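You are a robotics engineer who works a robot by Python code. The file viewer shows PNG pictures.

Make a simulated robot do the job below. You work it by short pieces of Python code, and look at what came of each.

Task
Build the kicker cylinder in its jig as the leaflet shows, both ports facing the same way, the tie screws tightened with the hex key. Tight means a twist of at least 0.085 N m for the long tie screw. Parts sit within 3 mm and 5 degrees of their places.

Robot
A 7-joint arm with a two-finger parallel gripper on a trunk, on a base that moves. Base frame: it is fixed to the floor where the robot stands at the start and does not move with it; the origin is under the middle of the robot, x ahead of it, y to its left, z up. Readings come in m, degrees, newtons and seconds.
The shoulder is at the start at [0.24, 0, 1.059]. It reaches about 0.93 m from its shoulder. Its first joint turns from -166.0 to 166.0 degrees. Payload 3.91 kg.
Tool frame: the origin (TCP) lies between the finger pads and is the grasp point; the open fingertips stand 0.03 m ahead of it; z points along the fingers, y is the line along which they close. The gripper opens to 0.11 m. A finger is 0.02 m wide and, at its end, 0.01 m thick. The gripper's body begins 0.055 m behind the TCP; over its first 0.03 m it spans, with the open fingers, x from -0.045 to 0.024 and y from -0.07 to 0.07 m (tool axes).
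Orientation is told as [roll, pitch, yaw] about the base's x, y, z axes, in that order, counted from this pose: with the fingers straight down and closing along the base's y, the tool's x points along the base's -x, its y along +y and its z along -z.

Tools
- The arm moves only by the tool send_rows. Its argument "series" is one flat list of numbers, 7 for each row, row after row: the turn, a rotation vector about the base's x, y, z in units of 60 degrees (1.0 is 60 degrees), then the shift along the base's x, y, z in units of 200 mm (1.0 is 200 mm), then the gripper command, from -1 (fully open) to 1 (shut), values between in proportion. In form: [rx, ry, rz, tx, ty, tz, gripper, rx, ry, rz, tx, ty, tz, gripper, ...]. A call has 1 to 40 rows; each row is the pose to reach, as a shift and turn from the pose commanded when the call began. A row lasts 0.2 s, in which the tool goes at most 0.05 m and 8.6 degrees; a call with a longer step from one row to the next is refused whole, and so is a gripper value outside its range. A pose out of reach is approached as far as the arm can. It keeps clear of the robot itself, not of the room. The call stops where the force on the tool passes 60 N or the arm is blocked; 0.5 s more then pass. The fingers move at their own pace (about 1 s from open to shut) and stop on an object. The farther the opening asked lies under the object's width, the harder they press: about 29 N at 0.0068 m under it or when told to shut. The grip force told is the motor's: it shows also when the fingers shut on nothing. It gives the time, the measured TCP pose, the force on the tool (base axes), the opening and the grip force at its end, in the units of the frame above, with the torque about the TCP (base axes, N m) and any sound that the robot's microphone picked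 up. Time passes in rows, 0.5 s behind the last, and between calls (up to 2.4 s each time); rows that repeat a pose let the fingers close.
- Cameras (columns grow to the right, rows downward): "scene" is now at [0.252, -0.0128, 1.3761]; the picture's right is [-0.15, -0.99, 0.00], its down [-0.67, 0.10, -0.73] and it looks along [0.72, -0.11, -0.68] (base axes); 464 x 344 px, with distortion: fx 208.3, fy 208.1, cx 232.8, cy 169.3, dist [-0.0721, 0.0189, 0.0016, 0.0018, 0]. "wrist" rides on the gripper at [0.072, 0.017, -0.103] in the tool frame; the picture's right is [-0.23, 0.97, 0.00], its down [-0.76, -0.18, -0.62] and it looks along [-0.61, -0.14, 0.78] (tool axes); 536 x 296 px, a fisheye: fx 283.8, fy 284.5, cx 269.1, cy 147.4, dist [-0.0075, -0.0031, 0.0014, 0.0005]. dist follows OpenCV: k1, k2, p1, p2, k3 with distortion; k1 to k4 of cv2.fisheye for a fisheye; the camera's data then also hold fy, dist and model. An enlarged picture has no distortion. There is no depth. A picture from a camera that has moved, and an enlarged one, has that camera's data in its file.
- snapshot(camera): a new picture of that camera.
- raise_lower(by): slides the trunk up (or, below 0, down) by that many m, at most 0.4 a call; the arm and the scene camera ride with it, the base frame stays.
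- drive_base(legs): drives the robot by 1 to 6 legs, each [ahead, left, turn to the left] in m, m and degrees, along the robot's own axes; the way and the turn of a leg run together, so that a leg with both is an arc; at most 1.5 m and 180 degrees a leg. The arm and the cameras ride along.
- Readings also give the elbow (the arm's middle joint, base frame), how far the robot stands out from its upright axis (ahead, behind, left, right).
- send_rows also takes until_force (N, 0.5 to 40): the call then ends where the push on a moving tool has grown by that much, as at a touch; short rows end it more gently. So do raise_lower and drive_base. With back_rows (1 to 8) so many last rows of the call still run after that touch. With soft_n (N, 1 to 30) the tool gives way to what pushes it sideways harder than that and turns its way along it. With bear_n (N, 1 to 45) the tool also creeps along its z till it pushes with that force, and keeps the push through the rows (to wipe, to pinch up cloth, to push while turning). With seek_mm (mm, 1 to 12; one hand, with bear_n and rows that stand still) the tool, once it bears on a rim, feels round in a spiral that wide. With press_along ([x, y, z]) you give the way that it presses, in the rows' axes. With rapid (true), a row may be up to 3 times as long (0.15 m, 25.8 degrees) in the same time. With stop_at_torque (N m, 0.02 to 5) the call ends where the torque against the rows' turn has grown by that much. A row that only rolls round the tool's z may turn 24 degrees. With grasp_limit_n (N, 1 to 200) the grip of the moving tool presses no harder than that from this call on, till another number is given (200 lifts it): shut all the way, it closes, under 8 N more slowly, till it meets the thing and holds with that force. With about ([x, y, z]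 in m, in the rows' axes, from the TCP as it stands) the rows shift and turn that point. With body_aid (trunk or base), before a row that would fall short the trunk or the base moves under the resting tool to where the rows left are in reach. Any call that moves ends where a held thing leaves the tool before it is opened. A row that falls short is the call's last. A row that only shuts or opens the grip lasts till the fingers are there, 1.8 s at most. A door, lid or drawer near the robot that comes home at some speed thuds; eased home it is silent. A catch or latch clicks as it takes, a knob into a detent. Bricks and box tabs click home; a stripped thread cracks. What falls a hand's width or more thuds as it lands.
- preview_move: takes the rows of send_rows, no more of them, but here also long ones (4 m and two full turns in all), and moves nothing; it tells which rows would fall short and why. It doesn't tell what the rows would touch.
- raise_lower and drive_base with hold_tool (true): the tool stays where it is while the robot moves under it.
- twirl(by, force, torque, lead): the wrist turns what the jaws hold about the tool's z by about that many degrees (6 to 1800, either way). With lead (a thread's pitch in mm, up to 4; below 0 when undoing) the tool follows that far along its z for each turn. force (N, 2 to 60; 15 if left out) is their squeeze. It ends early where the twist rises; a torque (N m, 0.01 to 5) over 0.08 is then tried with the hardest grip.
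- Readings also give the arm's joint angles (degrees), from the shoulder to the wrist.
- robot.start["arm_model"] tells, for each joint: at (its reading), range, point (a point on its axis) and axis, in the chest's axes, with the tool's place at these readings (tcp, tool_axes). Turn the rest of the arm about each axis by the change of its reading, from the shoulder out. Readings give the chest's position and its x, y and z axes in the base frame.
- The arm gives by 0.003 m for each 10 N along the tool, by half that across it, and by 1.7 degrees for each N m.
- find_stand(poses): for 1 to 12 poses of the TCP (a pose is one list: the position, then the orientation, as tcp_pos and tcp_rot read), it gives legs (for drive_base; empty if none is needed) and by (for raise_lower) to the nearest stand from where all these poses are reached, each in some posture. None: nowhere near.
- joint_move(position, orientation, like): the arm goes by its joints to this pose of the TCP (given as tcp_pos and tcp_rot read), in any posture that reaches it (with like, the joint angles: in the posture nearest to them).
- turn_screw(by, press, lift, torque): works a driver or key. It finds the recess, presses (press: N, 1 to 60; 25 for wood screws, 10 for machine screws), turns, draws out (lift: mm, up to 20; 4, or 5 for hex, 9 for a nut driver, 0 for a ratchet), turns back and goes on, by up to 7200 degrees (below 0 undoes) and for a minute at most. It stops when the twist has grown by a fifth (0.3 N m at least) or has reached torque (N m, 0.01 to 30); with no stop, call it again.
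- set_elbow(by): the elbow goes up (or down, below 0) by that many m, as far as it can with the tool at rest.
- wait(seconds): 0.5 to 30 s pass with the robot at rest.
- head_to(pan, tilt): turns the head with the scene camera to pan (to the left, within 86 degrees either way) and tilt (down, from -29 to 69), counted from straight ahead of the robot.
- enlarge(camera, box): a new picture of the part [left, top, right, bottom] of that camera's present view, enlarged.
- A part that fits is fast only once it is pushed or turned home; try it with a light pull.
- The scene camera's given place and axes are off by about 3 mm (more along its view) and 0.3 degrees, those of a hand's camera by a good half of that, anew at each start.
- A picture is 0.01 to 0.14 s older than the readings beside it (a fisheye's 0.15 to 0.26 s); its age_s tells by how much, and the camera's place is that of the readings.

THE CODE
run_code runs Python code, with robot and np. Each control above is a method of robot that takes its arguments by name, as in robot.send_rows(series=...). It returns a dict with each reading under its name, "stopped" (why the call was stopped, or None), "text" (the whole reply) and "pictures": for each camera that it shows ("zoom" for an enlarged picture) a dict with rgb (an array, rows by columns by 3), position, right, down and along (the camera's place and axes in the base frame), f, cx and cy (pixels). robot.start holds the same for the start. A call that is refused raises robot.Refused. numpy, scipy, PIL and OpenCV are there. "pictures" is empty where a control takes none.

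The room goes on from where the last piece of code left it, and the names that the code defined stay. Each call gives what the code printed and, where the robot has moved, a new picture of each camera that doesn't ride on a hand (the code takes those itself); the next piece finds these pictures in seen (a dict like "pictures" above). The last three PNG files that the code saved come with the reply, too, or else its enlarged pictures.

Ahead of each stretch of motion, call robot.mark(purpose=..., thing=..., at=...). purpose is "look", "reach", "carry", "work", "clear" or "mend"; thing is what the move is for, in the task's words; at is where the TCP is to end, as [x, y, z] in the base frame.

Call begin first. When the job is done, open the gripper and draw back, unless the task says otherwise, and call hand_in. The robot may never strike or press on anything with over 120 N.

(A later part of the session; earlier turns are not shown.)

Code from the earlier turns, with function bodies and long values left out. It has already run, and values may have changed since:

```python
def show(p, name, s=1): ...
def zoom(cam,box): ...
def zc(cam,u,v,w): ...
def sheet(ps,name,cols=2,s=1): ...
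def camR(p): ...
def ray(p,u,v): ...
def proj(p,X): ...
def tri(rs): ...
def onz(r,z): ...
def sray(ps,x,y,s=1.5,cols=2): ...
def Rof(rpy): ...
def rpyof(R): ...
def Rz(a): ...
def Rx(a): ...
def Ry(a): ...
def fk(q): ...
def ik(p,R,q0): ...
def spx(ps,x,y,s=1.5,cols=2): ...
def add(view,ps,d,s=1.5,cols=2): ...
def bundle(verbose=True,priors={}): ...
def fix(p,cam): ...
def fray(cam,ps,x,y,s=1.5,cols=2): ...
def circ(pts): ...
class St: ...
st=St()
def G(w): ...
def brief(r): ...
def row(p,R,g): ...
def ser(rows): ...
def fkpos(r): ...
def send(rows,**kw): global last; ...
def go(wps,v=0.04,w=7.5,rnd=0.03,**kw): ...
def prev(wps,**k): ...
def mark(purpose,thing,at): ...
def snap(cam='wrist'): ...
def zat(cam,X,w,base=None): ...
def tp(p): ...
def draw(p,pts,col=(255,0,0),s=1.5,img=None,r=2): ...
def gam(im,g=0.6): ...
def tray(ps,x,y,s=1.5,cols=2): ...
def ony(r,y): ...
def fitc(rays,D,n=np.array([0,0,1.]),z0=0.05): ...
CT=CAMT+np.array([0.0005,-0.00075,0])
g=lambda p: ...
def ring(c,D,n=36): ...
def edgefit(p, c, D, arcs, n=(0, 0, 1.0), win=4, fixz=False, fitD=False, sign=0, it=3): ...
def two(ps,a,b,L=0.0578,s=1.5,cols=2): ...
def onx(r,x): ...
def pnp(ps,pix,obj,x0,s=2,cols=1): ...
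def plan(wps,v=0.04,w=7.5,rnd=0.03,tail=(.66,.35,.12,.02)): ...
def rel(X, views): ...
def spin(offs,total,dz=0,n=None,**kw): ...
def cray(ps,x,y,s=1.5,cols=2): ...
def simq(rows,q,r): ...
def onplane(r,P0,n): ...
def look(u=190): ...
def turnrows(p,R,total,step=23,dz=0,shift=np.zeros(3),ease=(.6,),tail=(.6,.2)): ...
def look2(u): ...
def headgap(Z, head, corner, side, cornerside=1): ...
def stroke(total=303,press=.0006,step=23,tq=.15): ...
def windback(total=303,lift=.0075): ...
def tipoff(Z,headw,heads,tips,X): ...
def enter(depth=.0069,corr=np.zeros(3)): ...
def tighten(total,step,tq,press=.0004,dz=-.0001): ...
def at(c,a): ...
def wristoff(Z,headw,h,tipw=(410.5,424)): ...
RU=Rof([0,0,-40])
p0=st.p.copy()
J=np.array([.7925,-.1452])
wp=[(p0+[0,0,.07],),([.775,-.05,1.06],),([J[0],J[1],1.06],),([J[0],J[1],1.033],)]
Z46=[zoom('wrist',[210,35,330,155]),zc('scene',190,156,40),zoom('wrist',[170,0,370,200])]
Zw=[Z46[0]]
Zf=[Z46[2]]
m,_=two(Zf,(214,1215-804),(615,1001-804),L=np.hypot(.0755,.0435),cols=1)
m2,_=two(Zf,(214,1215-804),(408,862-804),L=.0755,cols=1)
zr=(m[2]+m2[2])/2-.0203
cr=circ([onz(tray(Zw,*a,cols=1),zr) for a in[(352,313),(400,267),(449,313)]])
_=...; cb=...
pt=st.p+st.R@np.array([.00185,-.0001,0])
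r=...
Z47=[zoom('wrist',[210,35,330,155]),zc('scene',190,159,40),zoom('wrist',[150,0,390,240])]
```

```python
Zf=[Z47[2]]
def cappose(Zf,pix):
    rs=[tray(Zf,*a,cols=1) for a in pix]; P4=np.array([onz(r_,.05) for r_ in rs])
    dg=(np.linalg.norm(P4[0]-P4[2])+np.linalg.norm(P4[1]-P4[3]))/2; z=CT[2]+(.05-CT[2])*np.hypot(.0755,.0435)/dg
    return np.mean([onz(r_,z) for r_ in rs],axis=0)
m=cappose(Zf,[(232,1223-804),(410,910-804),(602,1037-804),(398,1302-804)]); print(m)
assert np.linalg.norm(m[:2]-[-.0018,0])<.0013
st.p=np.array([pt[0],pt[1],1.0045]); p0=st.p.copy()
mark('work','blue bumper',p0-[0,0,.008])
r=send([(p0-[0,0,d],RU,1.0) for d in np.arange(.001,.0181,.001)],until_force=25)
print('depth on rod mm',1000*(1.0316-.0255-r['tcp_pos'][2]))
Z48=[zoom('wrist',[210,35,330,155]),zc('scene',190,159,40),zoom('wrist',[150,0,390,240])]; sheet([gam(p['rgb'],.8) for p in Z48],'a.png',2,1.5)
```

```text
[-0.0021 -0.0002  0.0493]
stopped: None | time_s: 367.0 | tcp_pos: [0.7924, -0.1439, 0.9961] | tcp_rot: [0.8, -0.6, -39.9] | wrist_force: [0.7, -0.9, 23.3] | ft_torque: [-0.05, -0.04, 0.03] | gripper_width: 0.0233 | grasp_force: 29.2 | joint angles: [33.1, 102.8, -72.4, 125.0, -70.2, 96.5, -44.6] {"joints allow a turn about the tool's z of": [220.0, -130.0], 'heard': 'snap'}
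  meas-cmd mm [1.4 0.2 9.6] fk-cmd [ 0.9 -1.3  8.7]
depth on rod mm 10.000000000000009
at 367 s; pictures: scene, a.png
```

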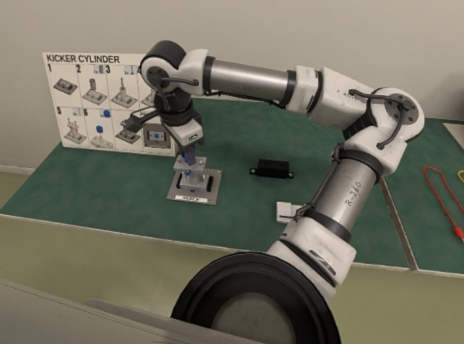

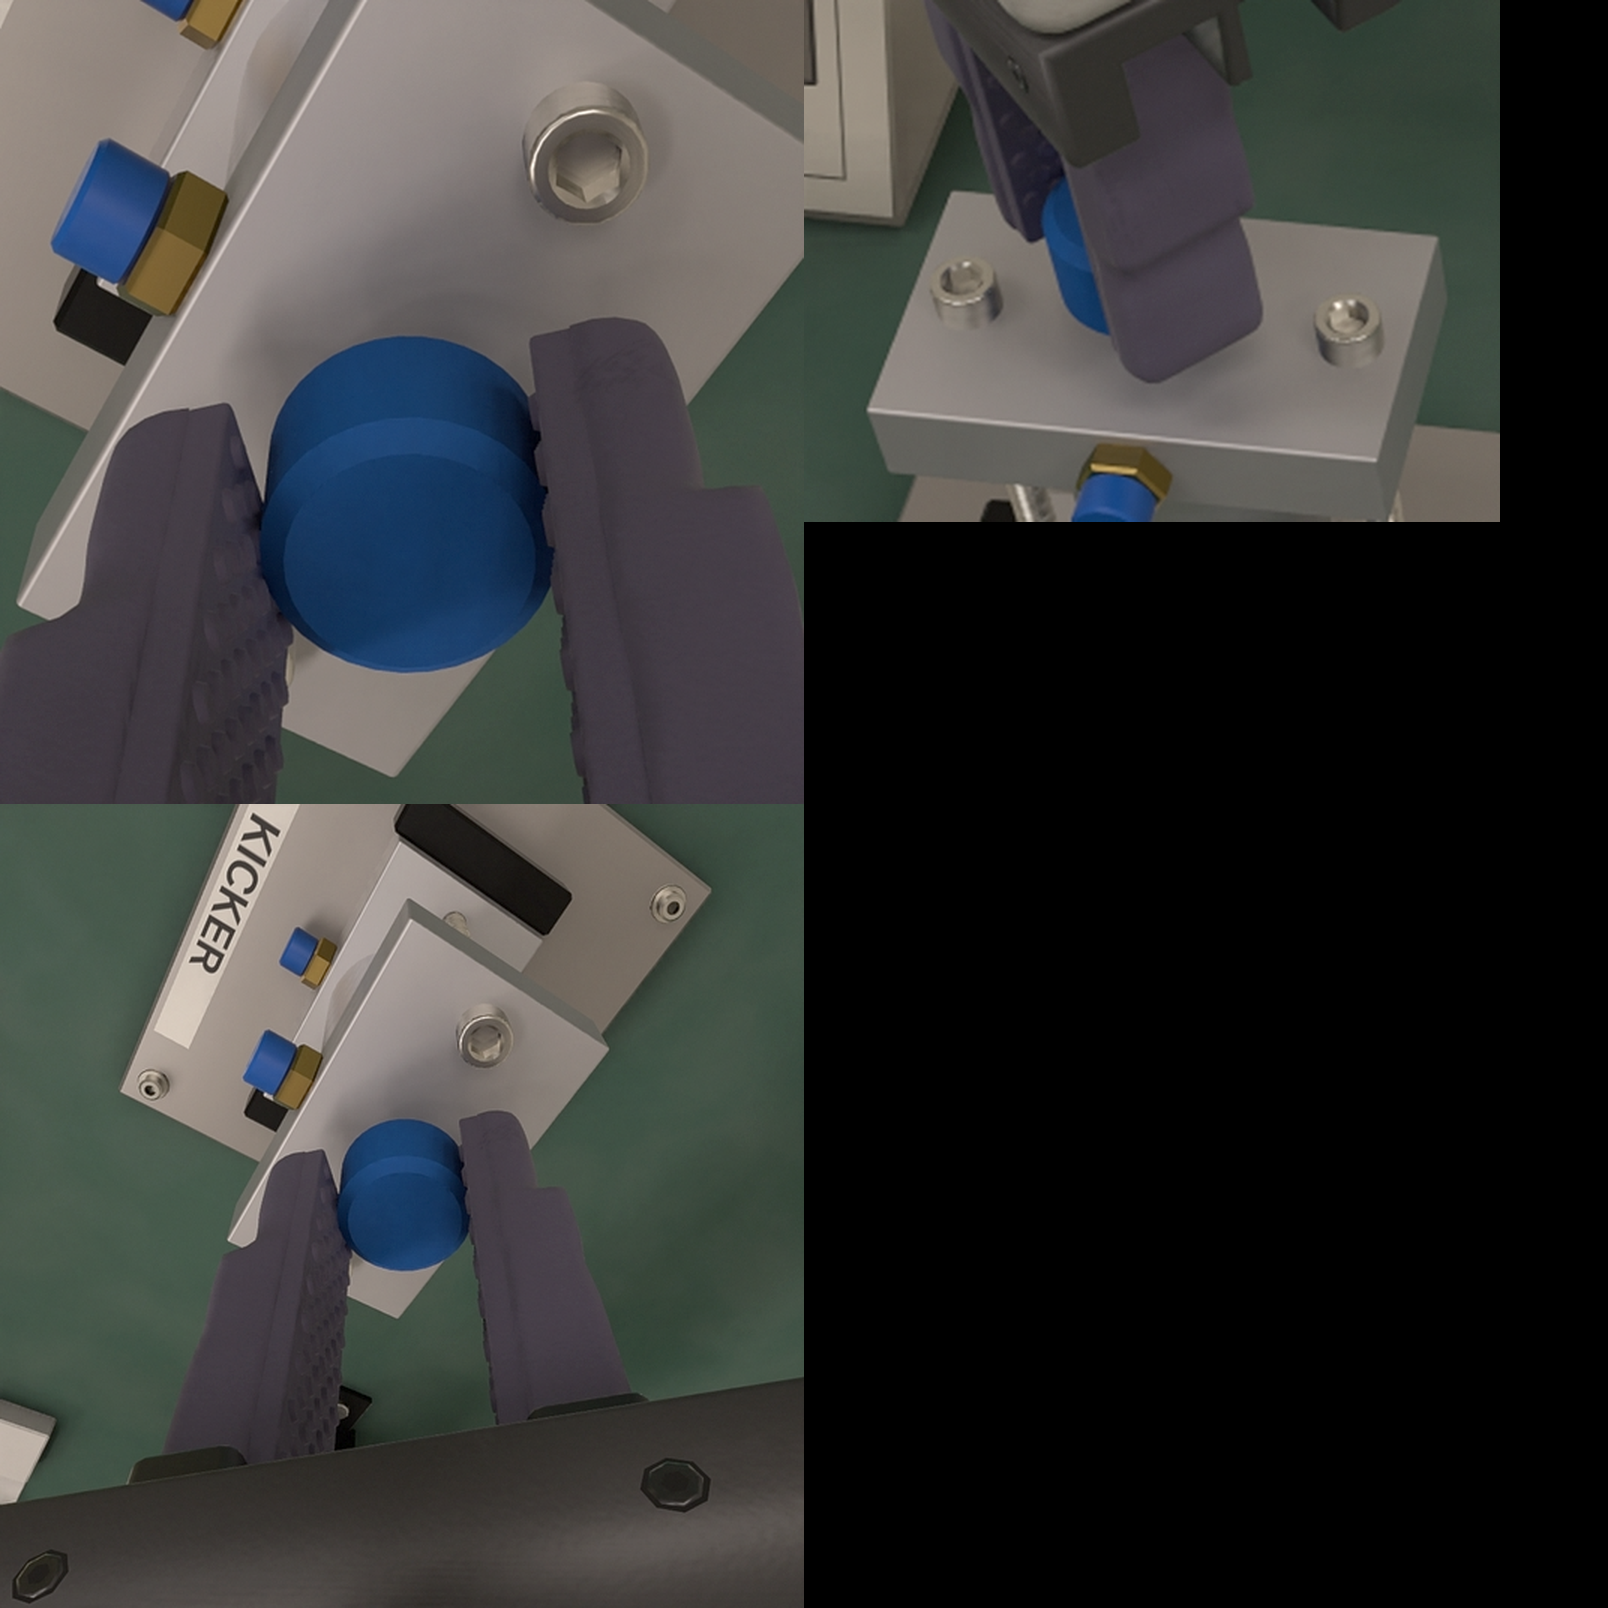

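```python
print(cappose([Z48[2]],[(227,1240-804),(410,918-804),(609,1049-804),(398,1318-804)]))
pn=np.array([pt[0],pt[1],.9968])
mark('work','blue bumper (light pull)',pn+[0,0,.006])
r=send([(pn+[0,0,d],RU,1.0) for d in(-.006,-.002,.001,.004,.006,.006,.006)])
Z49=[zoom('wrist',[210,35,330,155]),zc('scene',190,159,40)]
mark('work','blue bumper',pn)
r=send([(pn+[0,0,d],RU,1.0) for d in(.004,.002,.0005,-.001,-.0025,-.004,-.005)],until_force=4)
Z49+=[zoom('wrist',[210,35,330,155]),zc('scene',190,159,40)]; sheet([gam(p['rgb'],.8) for p in Z49],'a.png',2,1.5)
```

```text
[-0.0019 -0.0002  0.0427]
stopped: None | time_s: 368.4 | tcp_pos: [0.7926, -0.145, 1.003] | tcp_rot: [0.4, -0.2, -39.8] | wrist_force: [0.8, 0.6, -0.4] | ft_torque: [0.01, 0.0, -0.02] | gripper_width: 0.0231 | grasp_force: 28.9 | joint angles: [33.1, 103.3, -71.6, 124.4, -69.0, 97.1, -44.8] {'mean force': [0.17, -0.05, -1.08], "joints allow a turn about the tool's z of": [220.0, -130.0]}
  meas-cmd mm [ 1.6 -0.9  0.2] fk-cmd [ 0.3 -0.7  0.2]
stopped: stopped in row 6: the force on the tool changed by as much as was asked; the commanded pose now lies on the row's line, as far along as the tool got | time_s: 370.1 | tcp_pos: [0.7926, -0.1442, 0.9966] | tcp_rot: [0.4, -0.2, -39.8] | wrist_force: [0.1, -0.2, -0.3] | ft_torque: [-0.02, -0.01, 0.02] | gripper_width: 0.0231 | grasp_force: 29.2 | joint angles: [33.1, 102.9, -72.3, 124.8, -69.7, 96.7, -44.7] {"joints allow a turn about the tool's z of": [220.0, -130.0], 'stopped in row 6': "the force on the tool changed by as much as was asked; the commanded pose now lies on the row's line, as far along as the tool got"}
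  (command re-read from the measured pose)
at 370 s; pictures: scene, a.png
```

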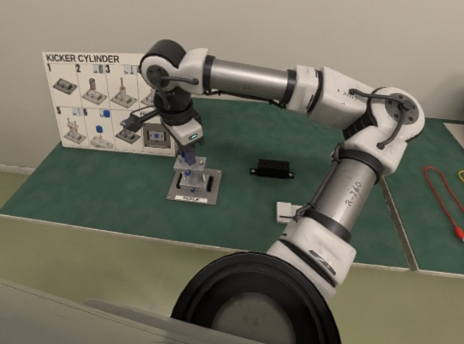

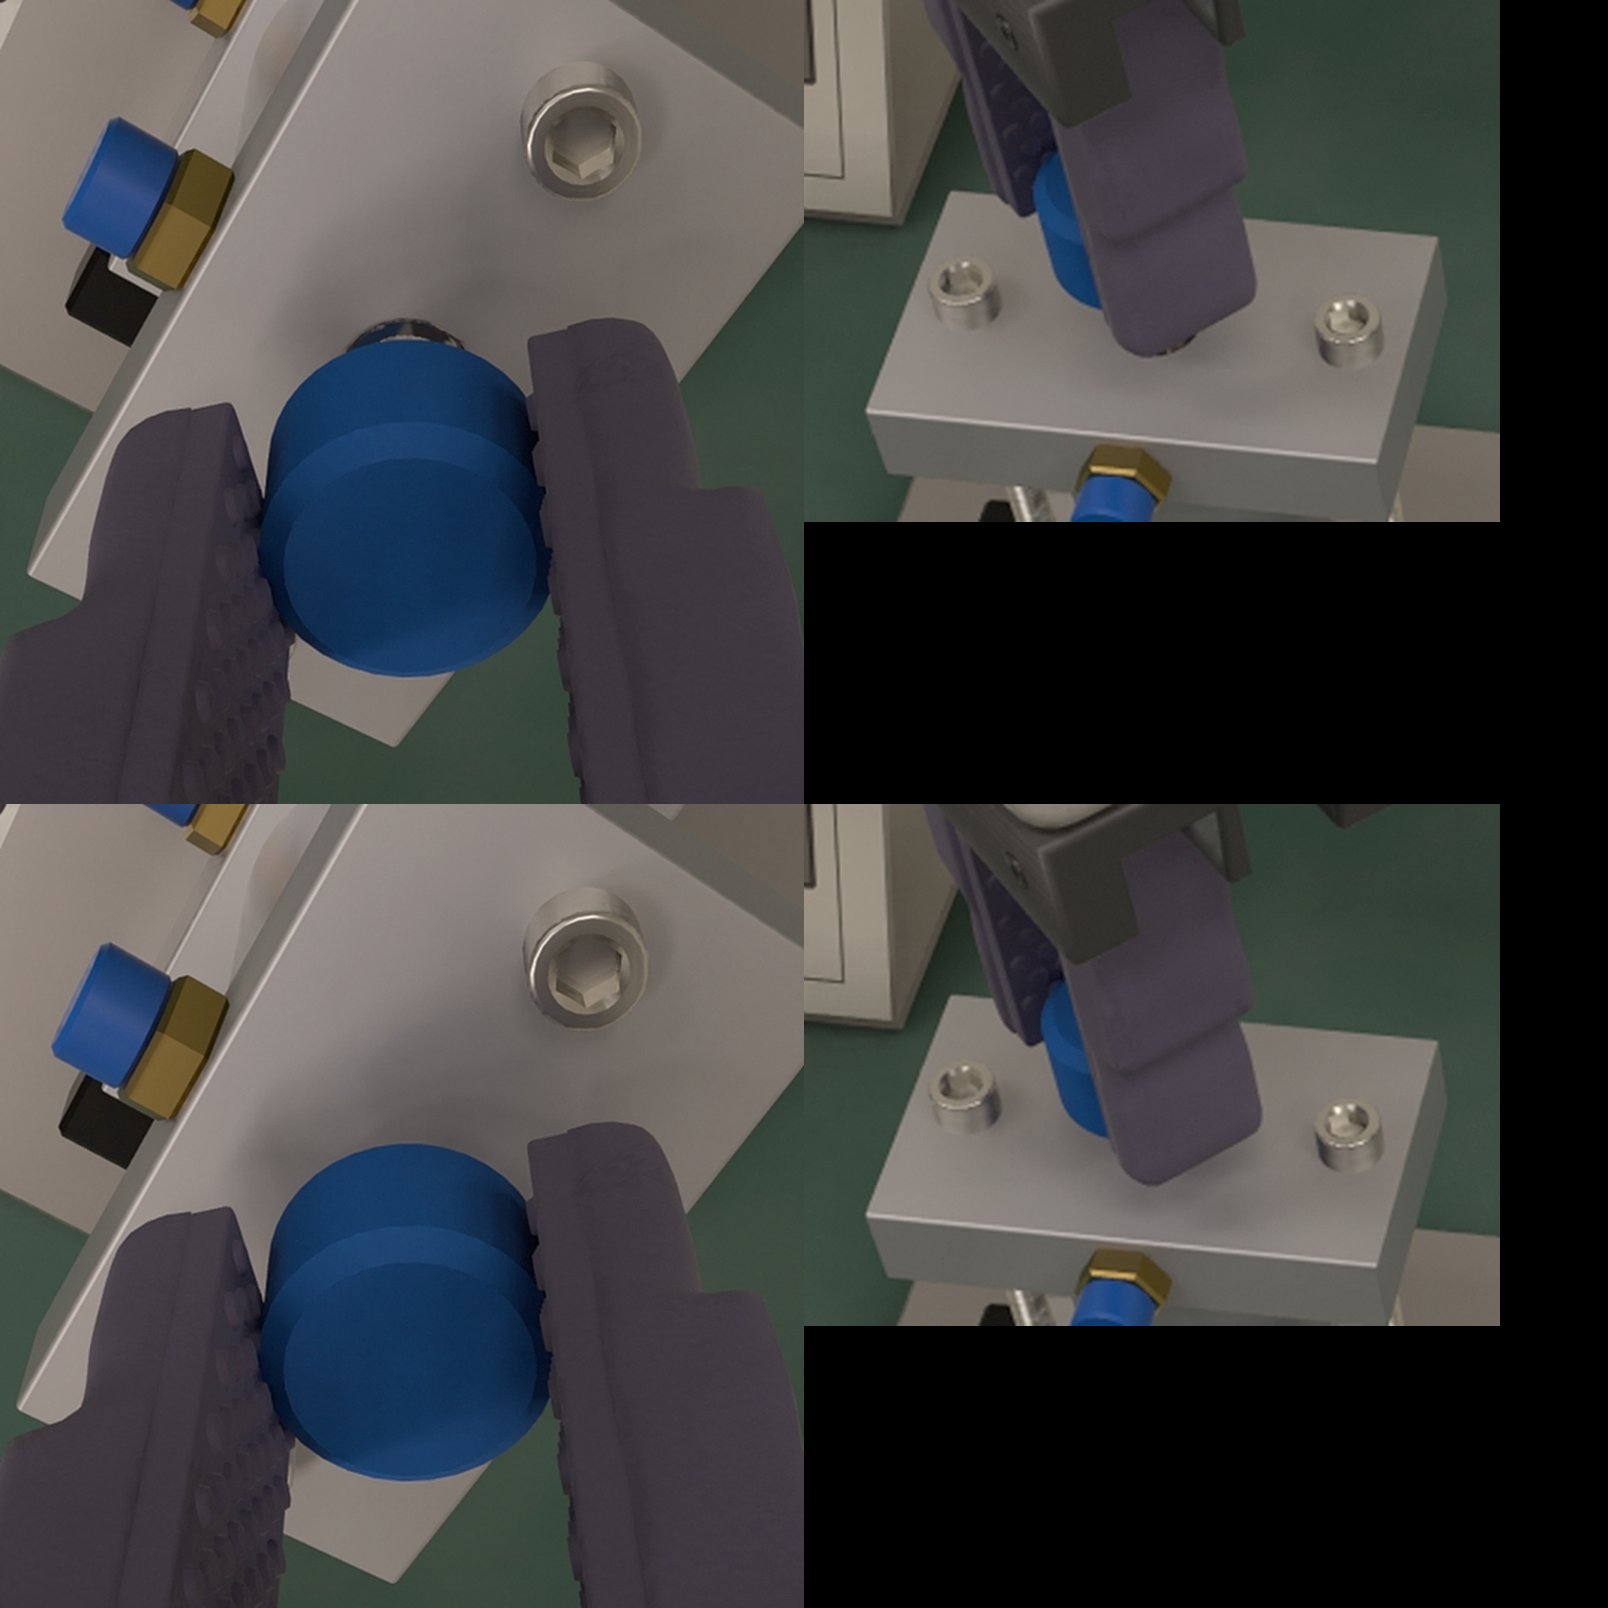

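```python
st.p=np.array([pt[0],pt[1],.9966]); p0=st.p.copy(); pe=np.array([.77,-.27,1.10])
mark('clear','kicker cylinder',pe)
send([(p0,RU,G(.04))])
r=go([(p0+[0,0,.06],RU,G(.06)),(pe,RU,G(.1))])
Z50=[zc('scene',192,174,76),zc('scene',190,159,40),zc('scene',127,131,34),zc('scene',215,170,260)]; sheet([gam(p['rgb'],.8) for p in Z50],'a.png',2,2)
```

```text
stopped: None | time_s: 370.8 | tcp_pos: [0.7908, -0.144, 0.9969] | tcp_rot: [0.3, -0.4, -39.9] | wrist_force: [0.3, 0.2, -0.7] | ft_torque: [-0.04, -0.01, 0.01] | gripper_width: 0.0401 | grasp_force: 0.0 | joint angles: [33.1, 102.9, -72.2, 125.0, -69.6, 96.6, -44.6] {'mean force': [0.61, -0.01, 0.0], "joints allow a turn about the tool's z of": [220.0, -130.0]}
  meas-cmd mm [-0.2  0.1  0.3] fk-cmd [-1.2 -0.3  0.7]
stopped: None | time_s: 373.0 | tcp_pos: [0.7706, -0.2711, 1.1004] | tcp_rot: [0.3, -0.3, -39.9] | wrist_force: [-0.1, -0.1, -0.2] | ft_torque: [0.02, 0.03, -0.02] | gripper_width: 0.0981 | grasp_force: 0.0 | joint angles: [55.2, 107.0, -53.5, 125.9, -53.6, 106.7, -57.7] {"joints allow a turn about the tool's z of": [70.0, -120.0]}
  meas-cmd mm [ 0.6 -1.1  0.4] fk-cmd [ 0.5 -0.3  1.6]
at 373 s; pictures: scene, a.png
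```

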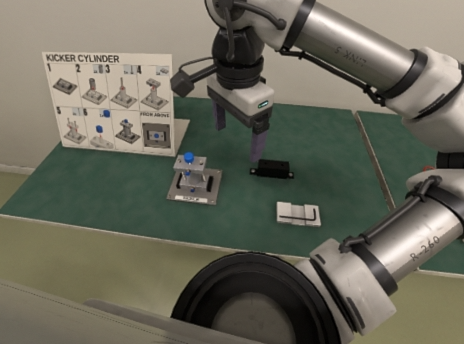

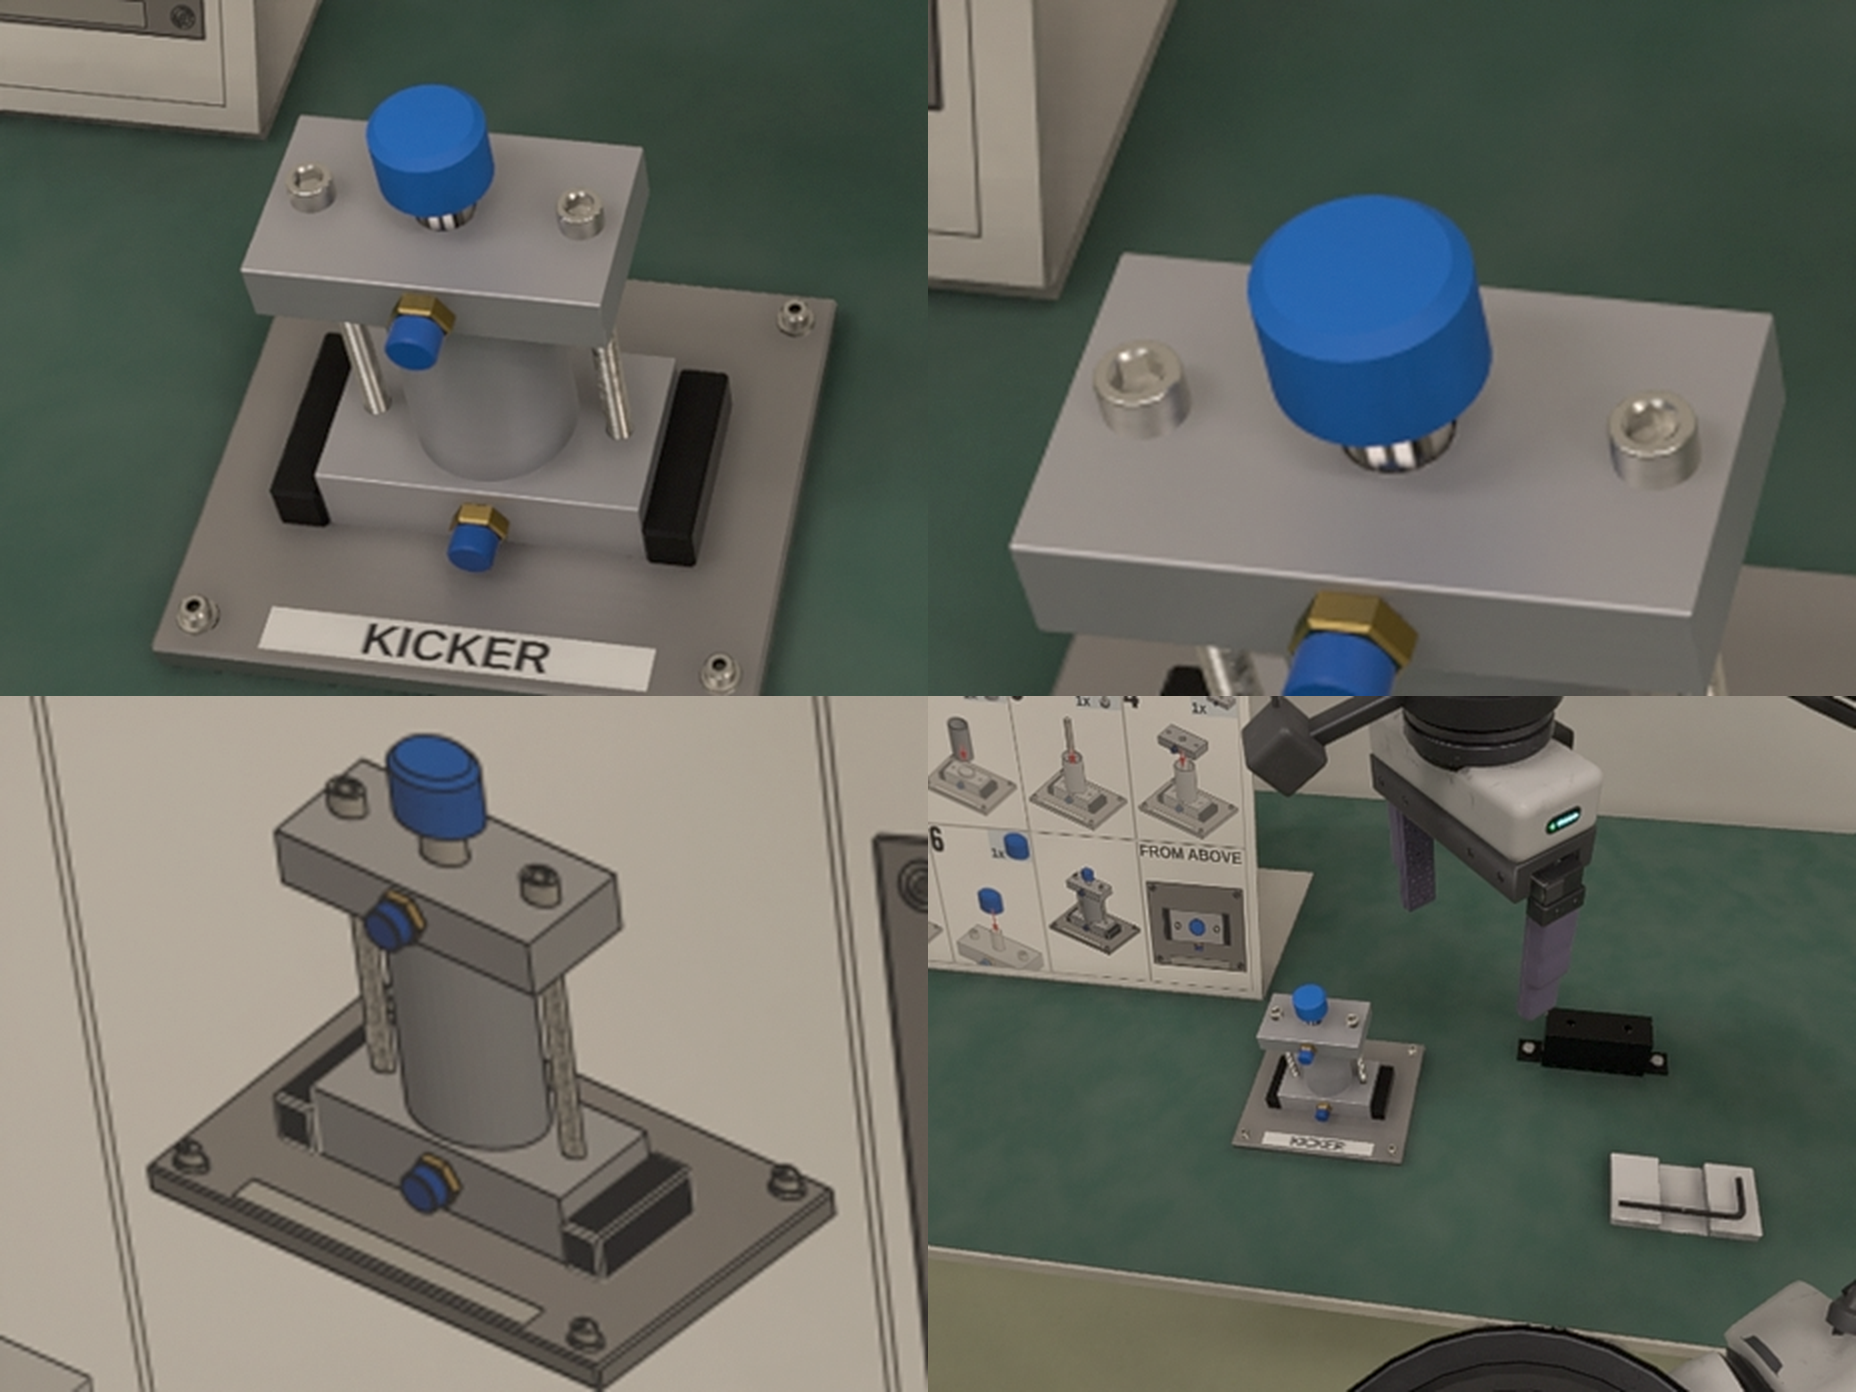

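```python
f=lambda a,z:onz(fray('s',Z50,*a,s=2),z)
cp=np.array([f(a,.9548) for a in[(241,268),(600,305),(643,148),(299,116)]]); bp=np.array([f(a,.8798) for a in[(316,473),(639,508),(675,359)]])
print('cap-base mm',1000*(cp[[0,2]].mean(0)-bp[[0,2]].mean(0))[:2])
an=lambda p:np.degrees(np.arctan2(p[1][0]-p[0][0],p[0][1]-p[1][1])); print('yaw',an(cp),an(bp))
print('bumper',circ([f(a,.9548+.025) for a in[(1248,296),(1378,196),(1474,268),(1345,361)]]),bp[[0,2]].mean(0))
```

```text
cap-base mm [0.4214 0.4012]
yaw 5.2415621271680015 5.311622396603584
bumper (array([ 0.7928, -0.1439]), np.float64(0.023808938794680694)) [ 0.7926 -0.1442  0.8798]
at 373 s; pictures: none, as the robot has not moved
```

Request:
hand_in()

```text
Handed in.
```

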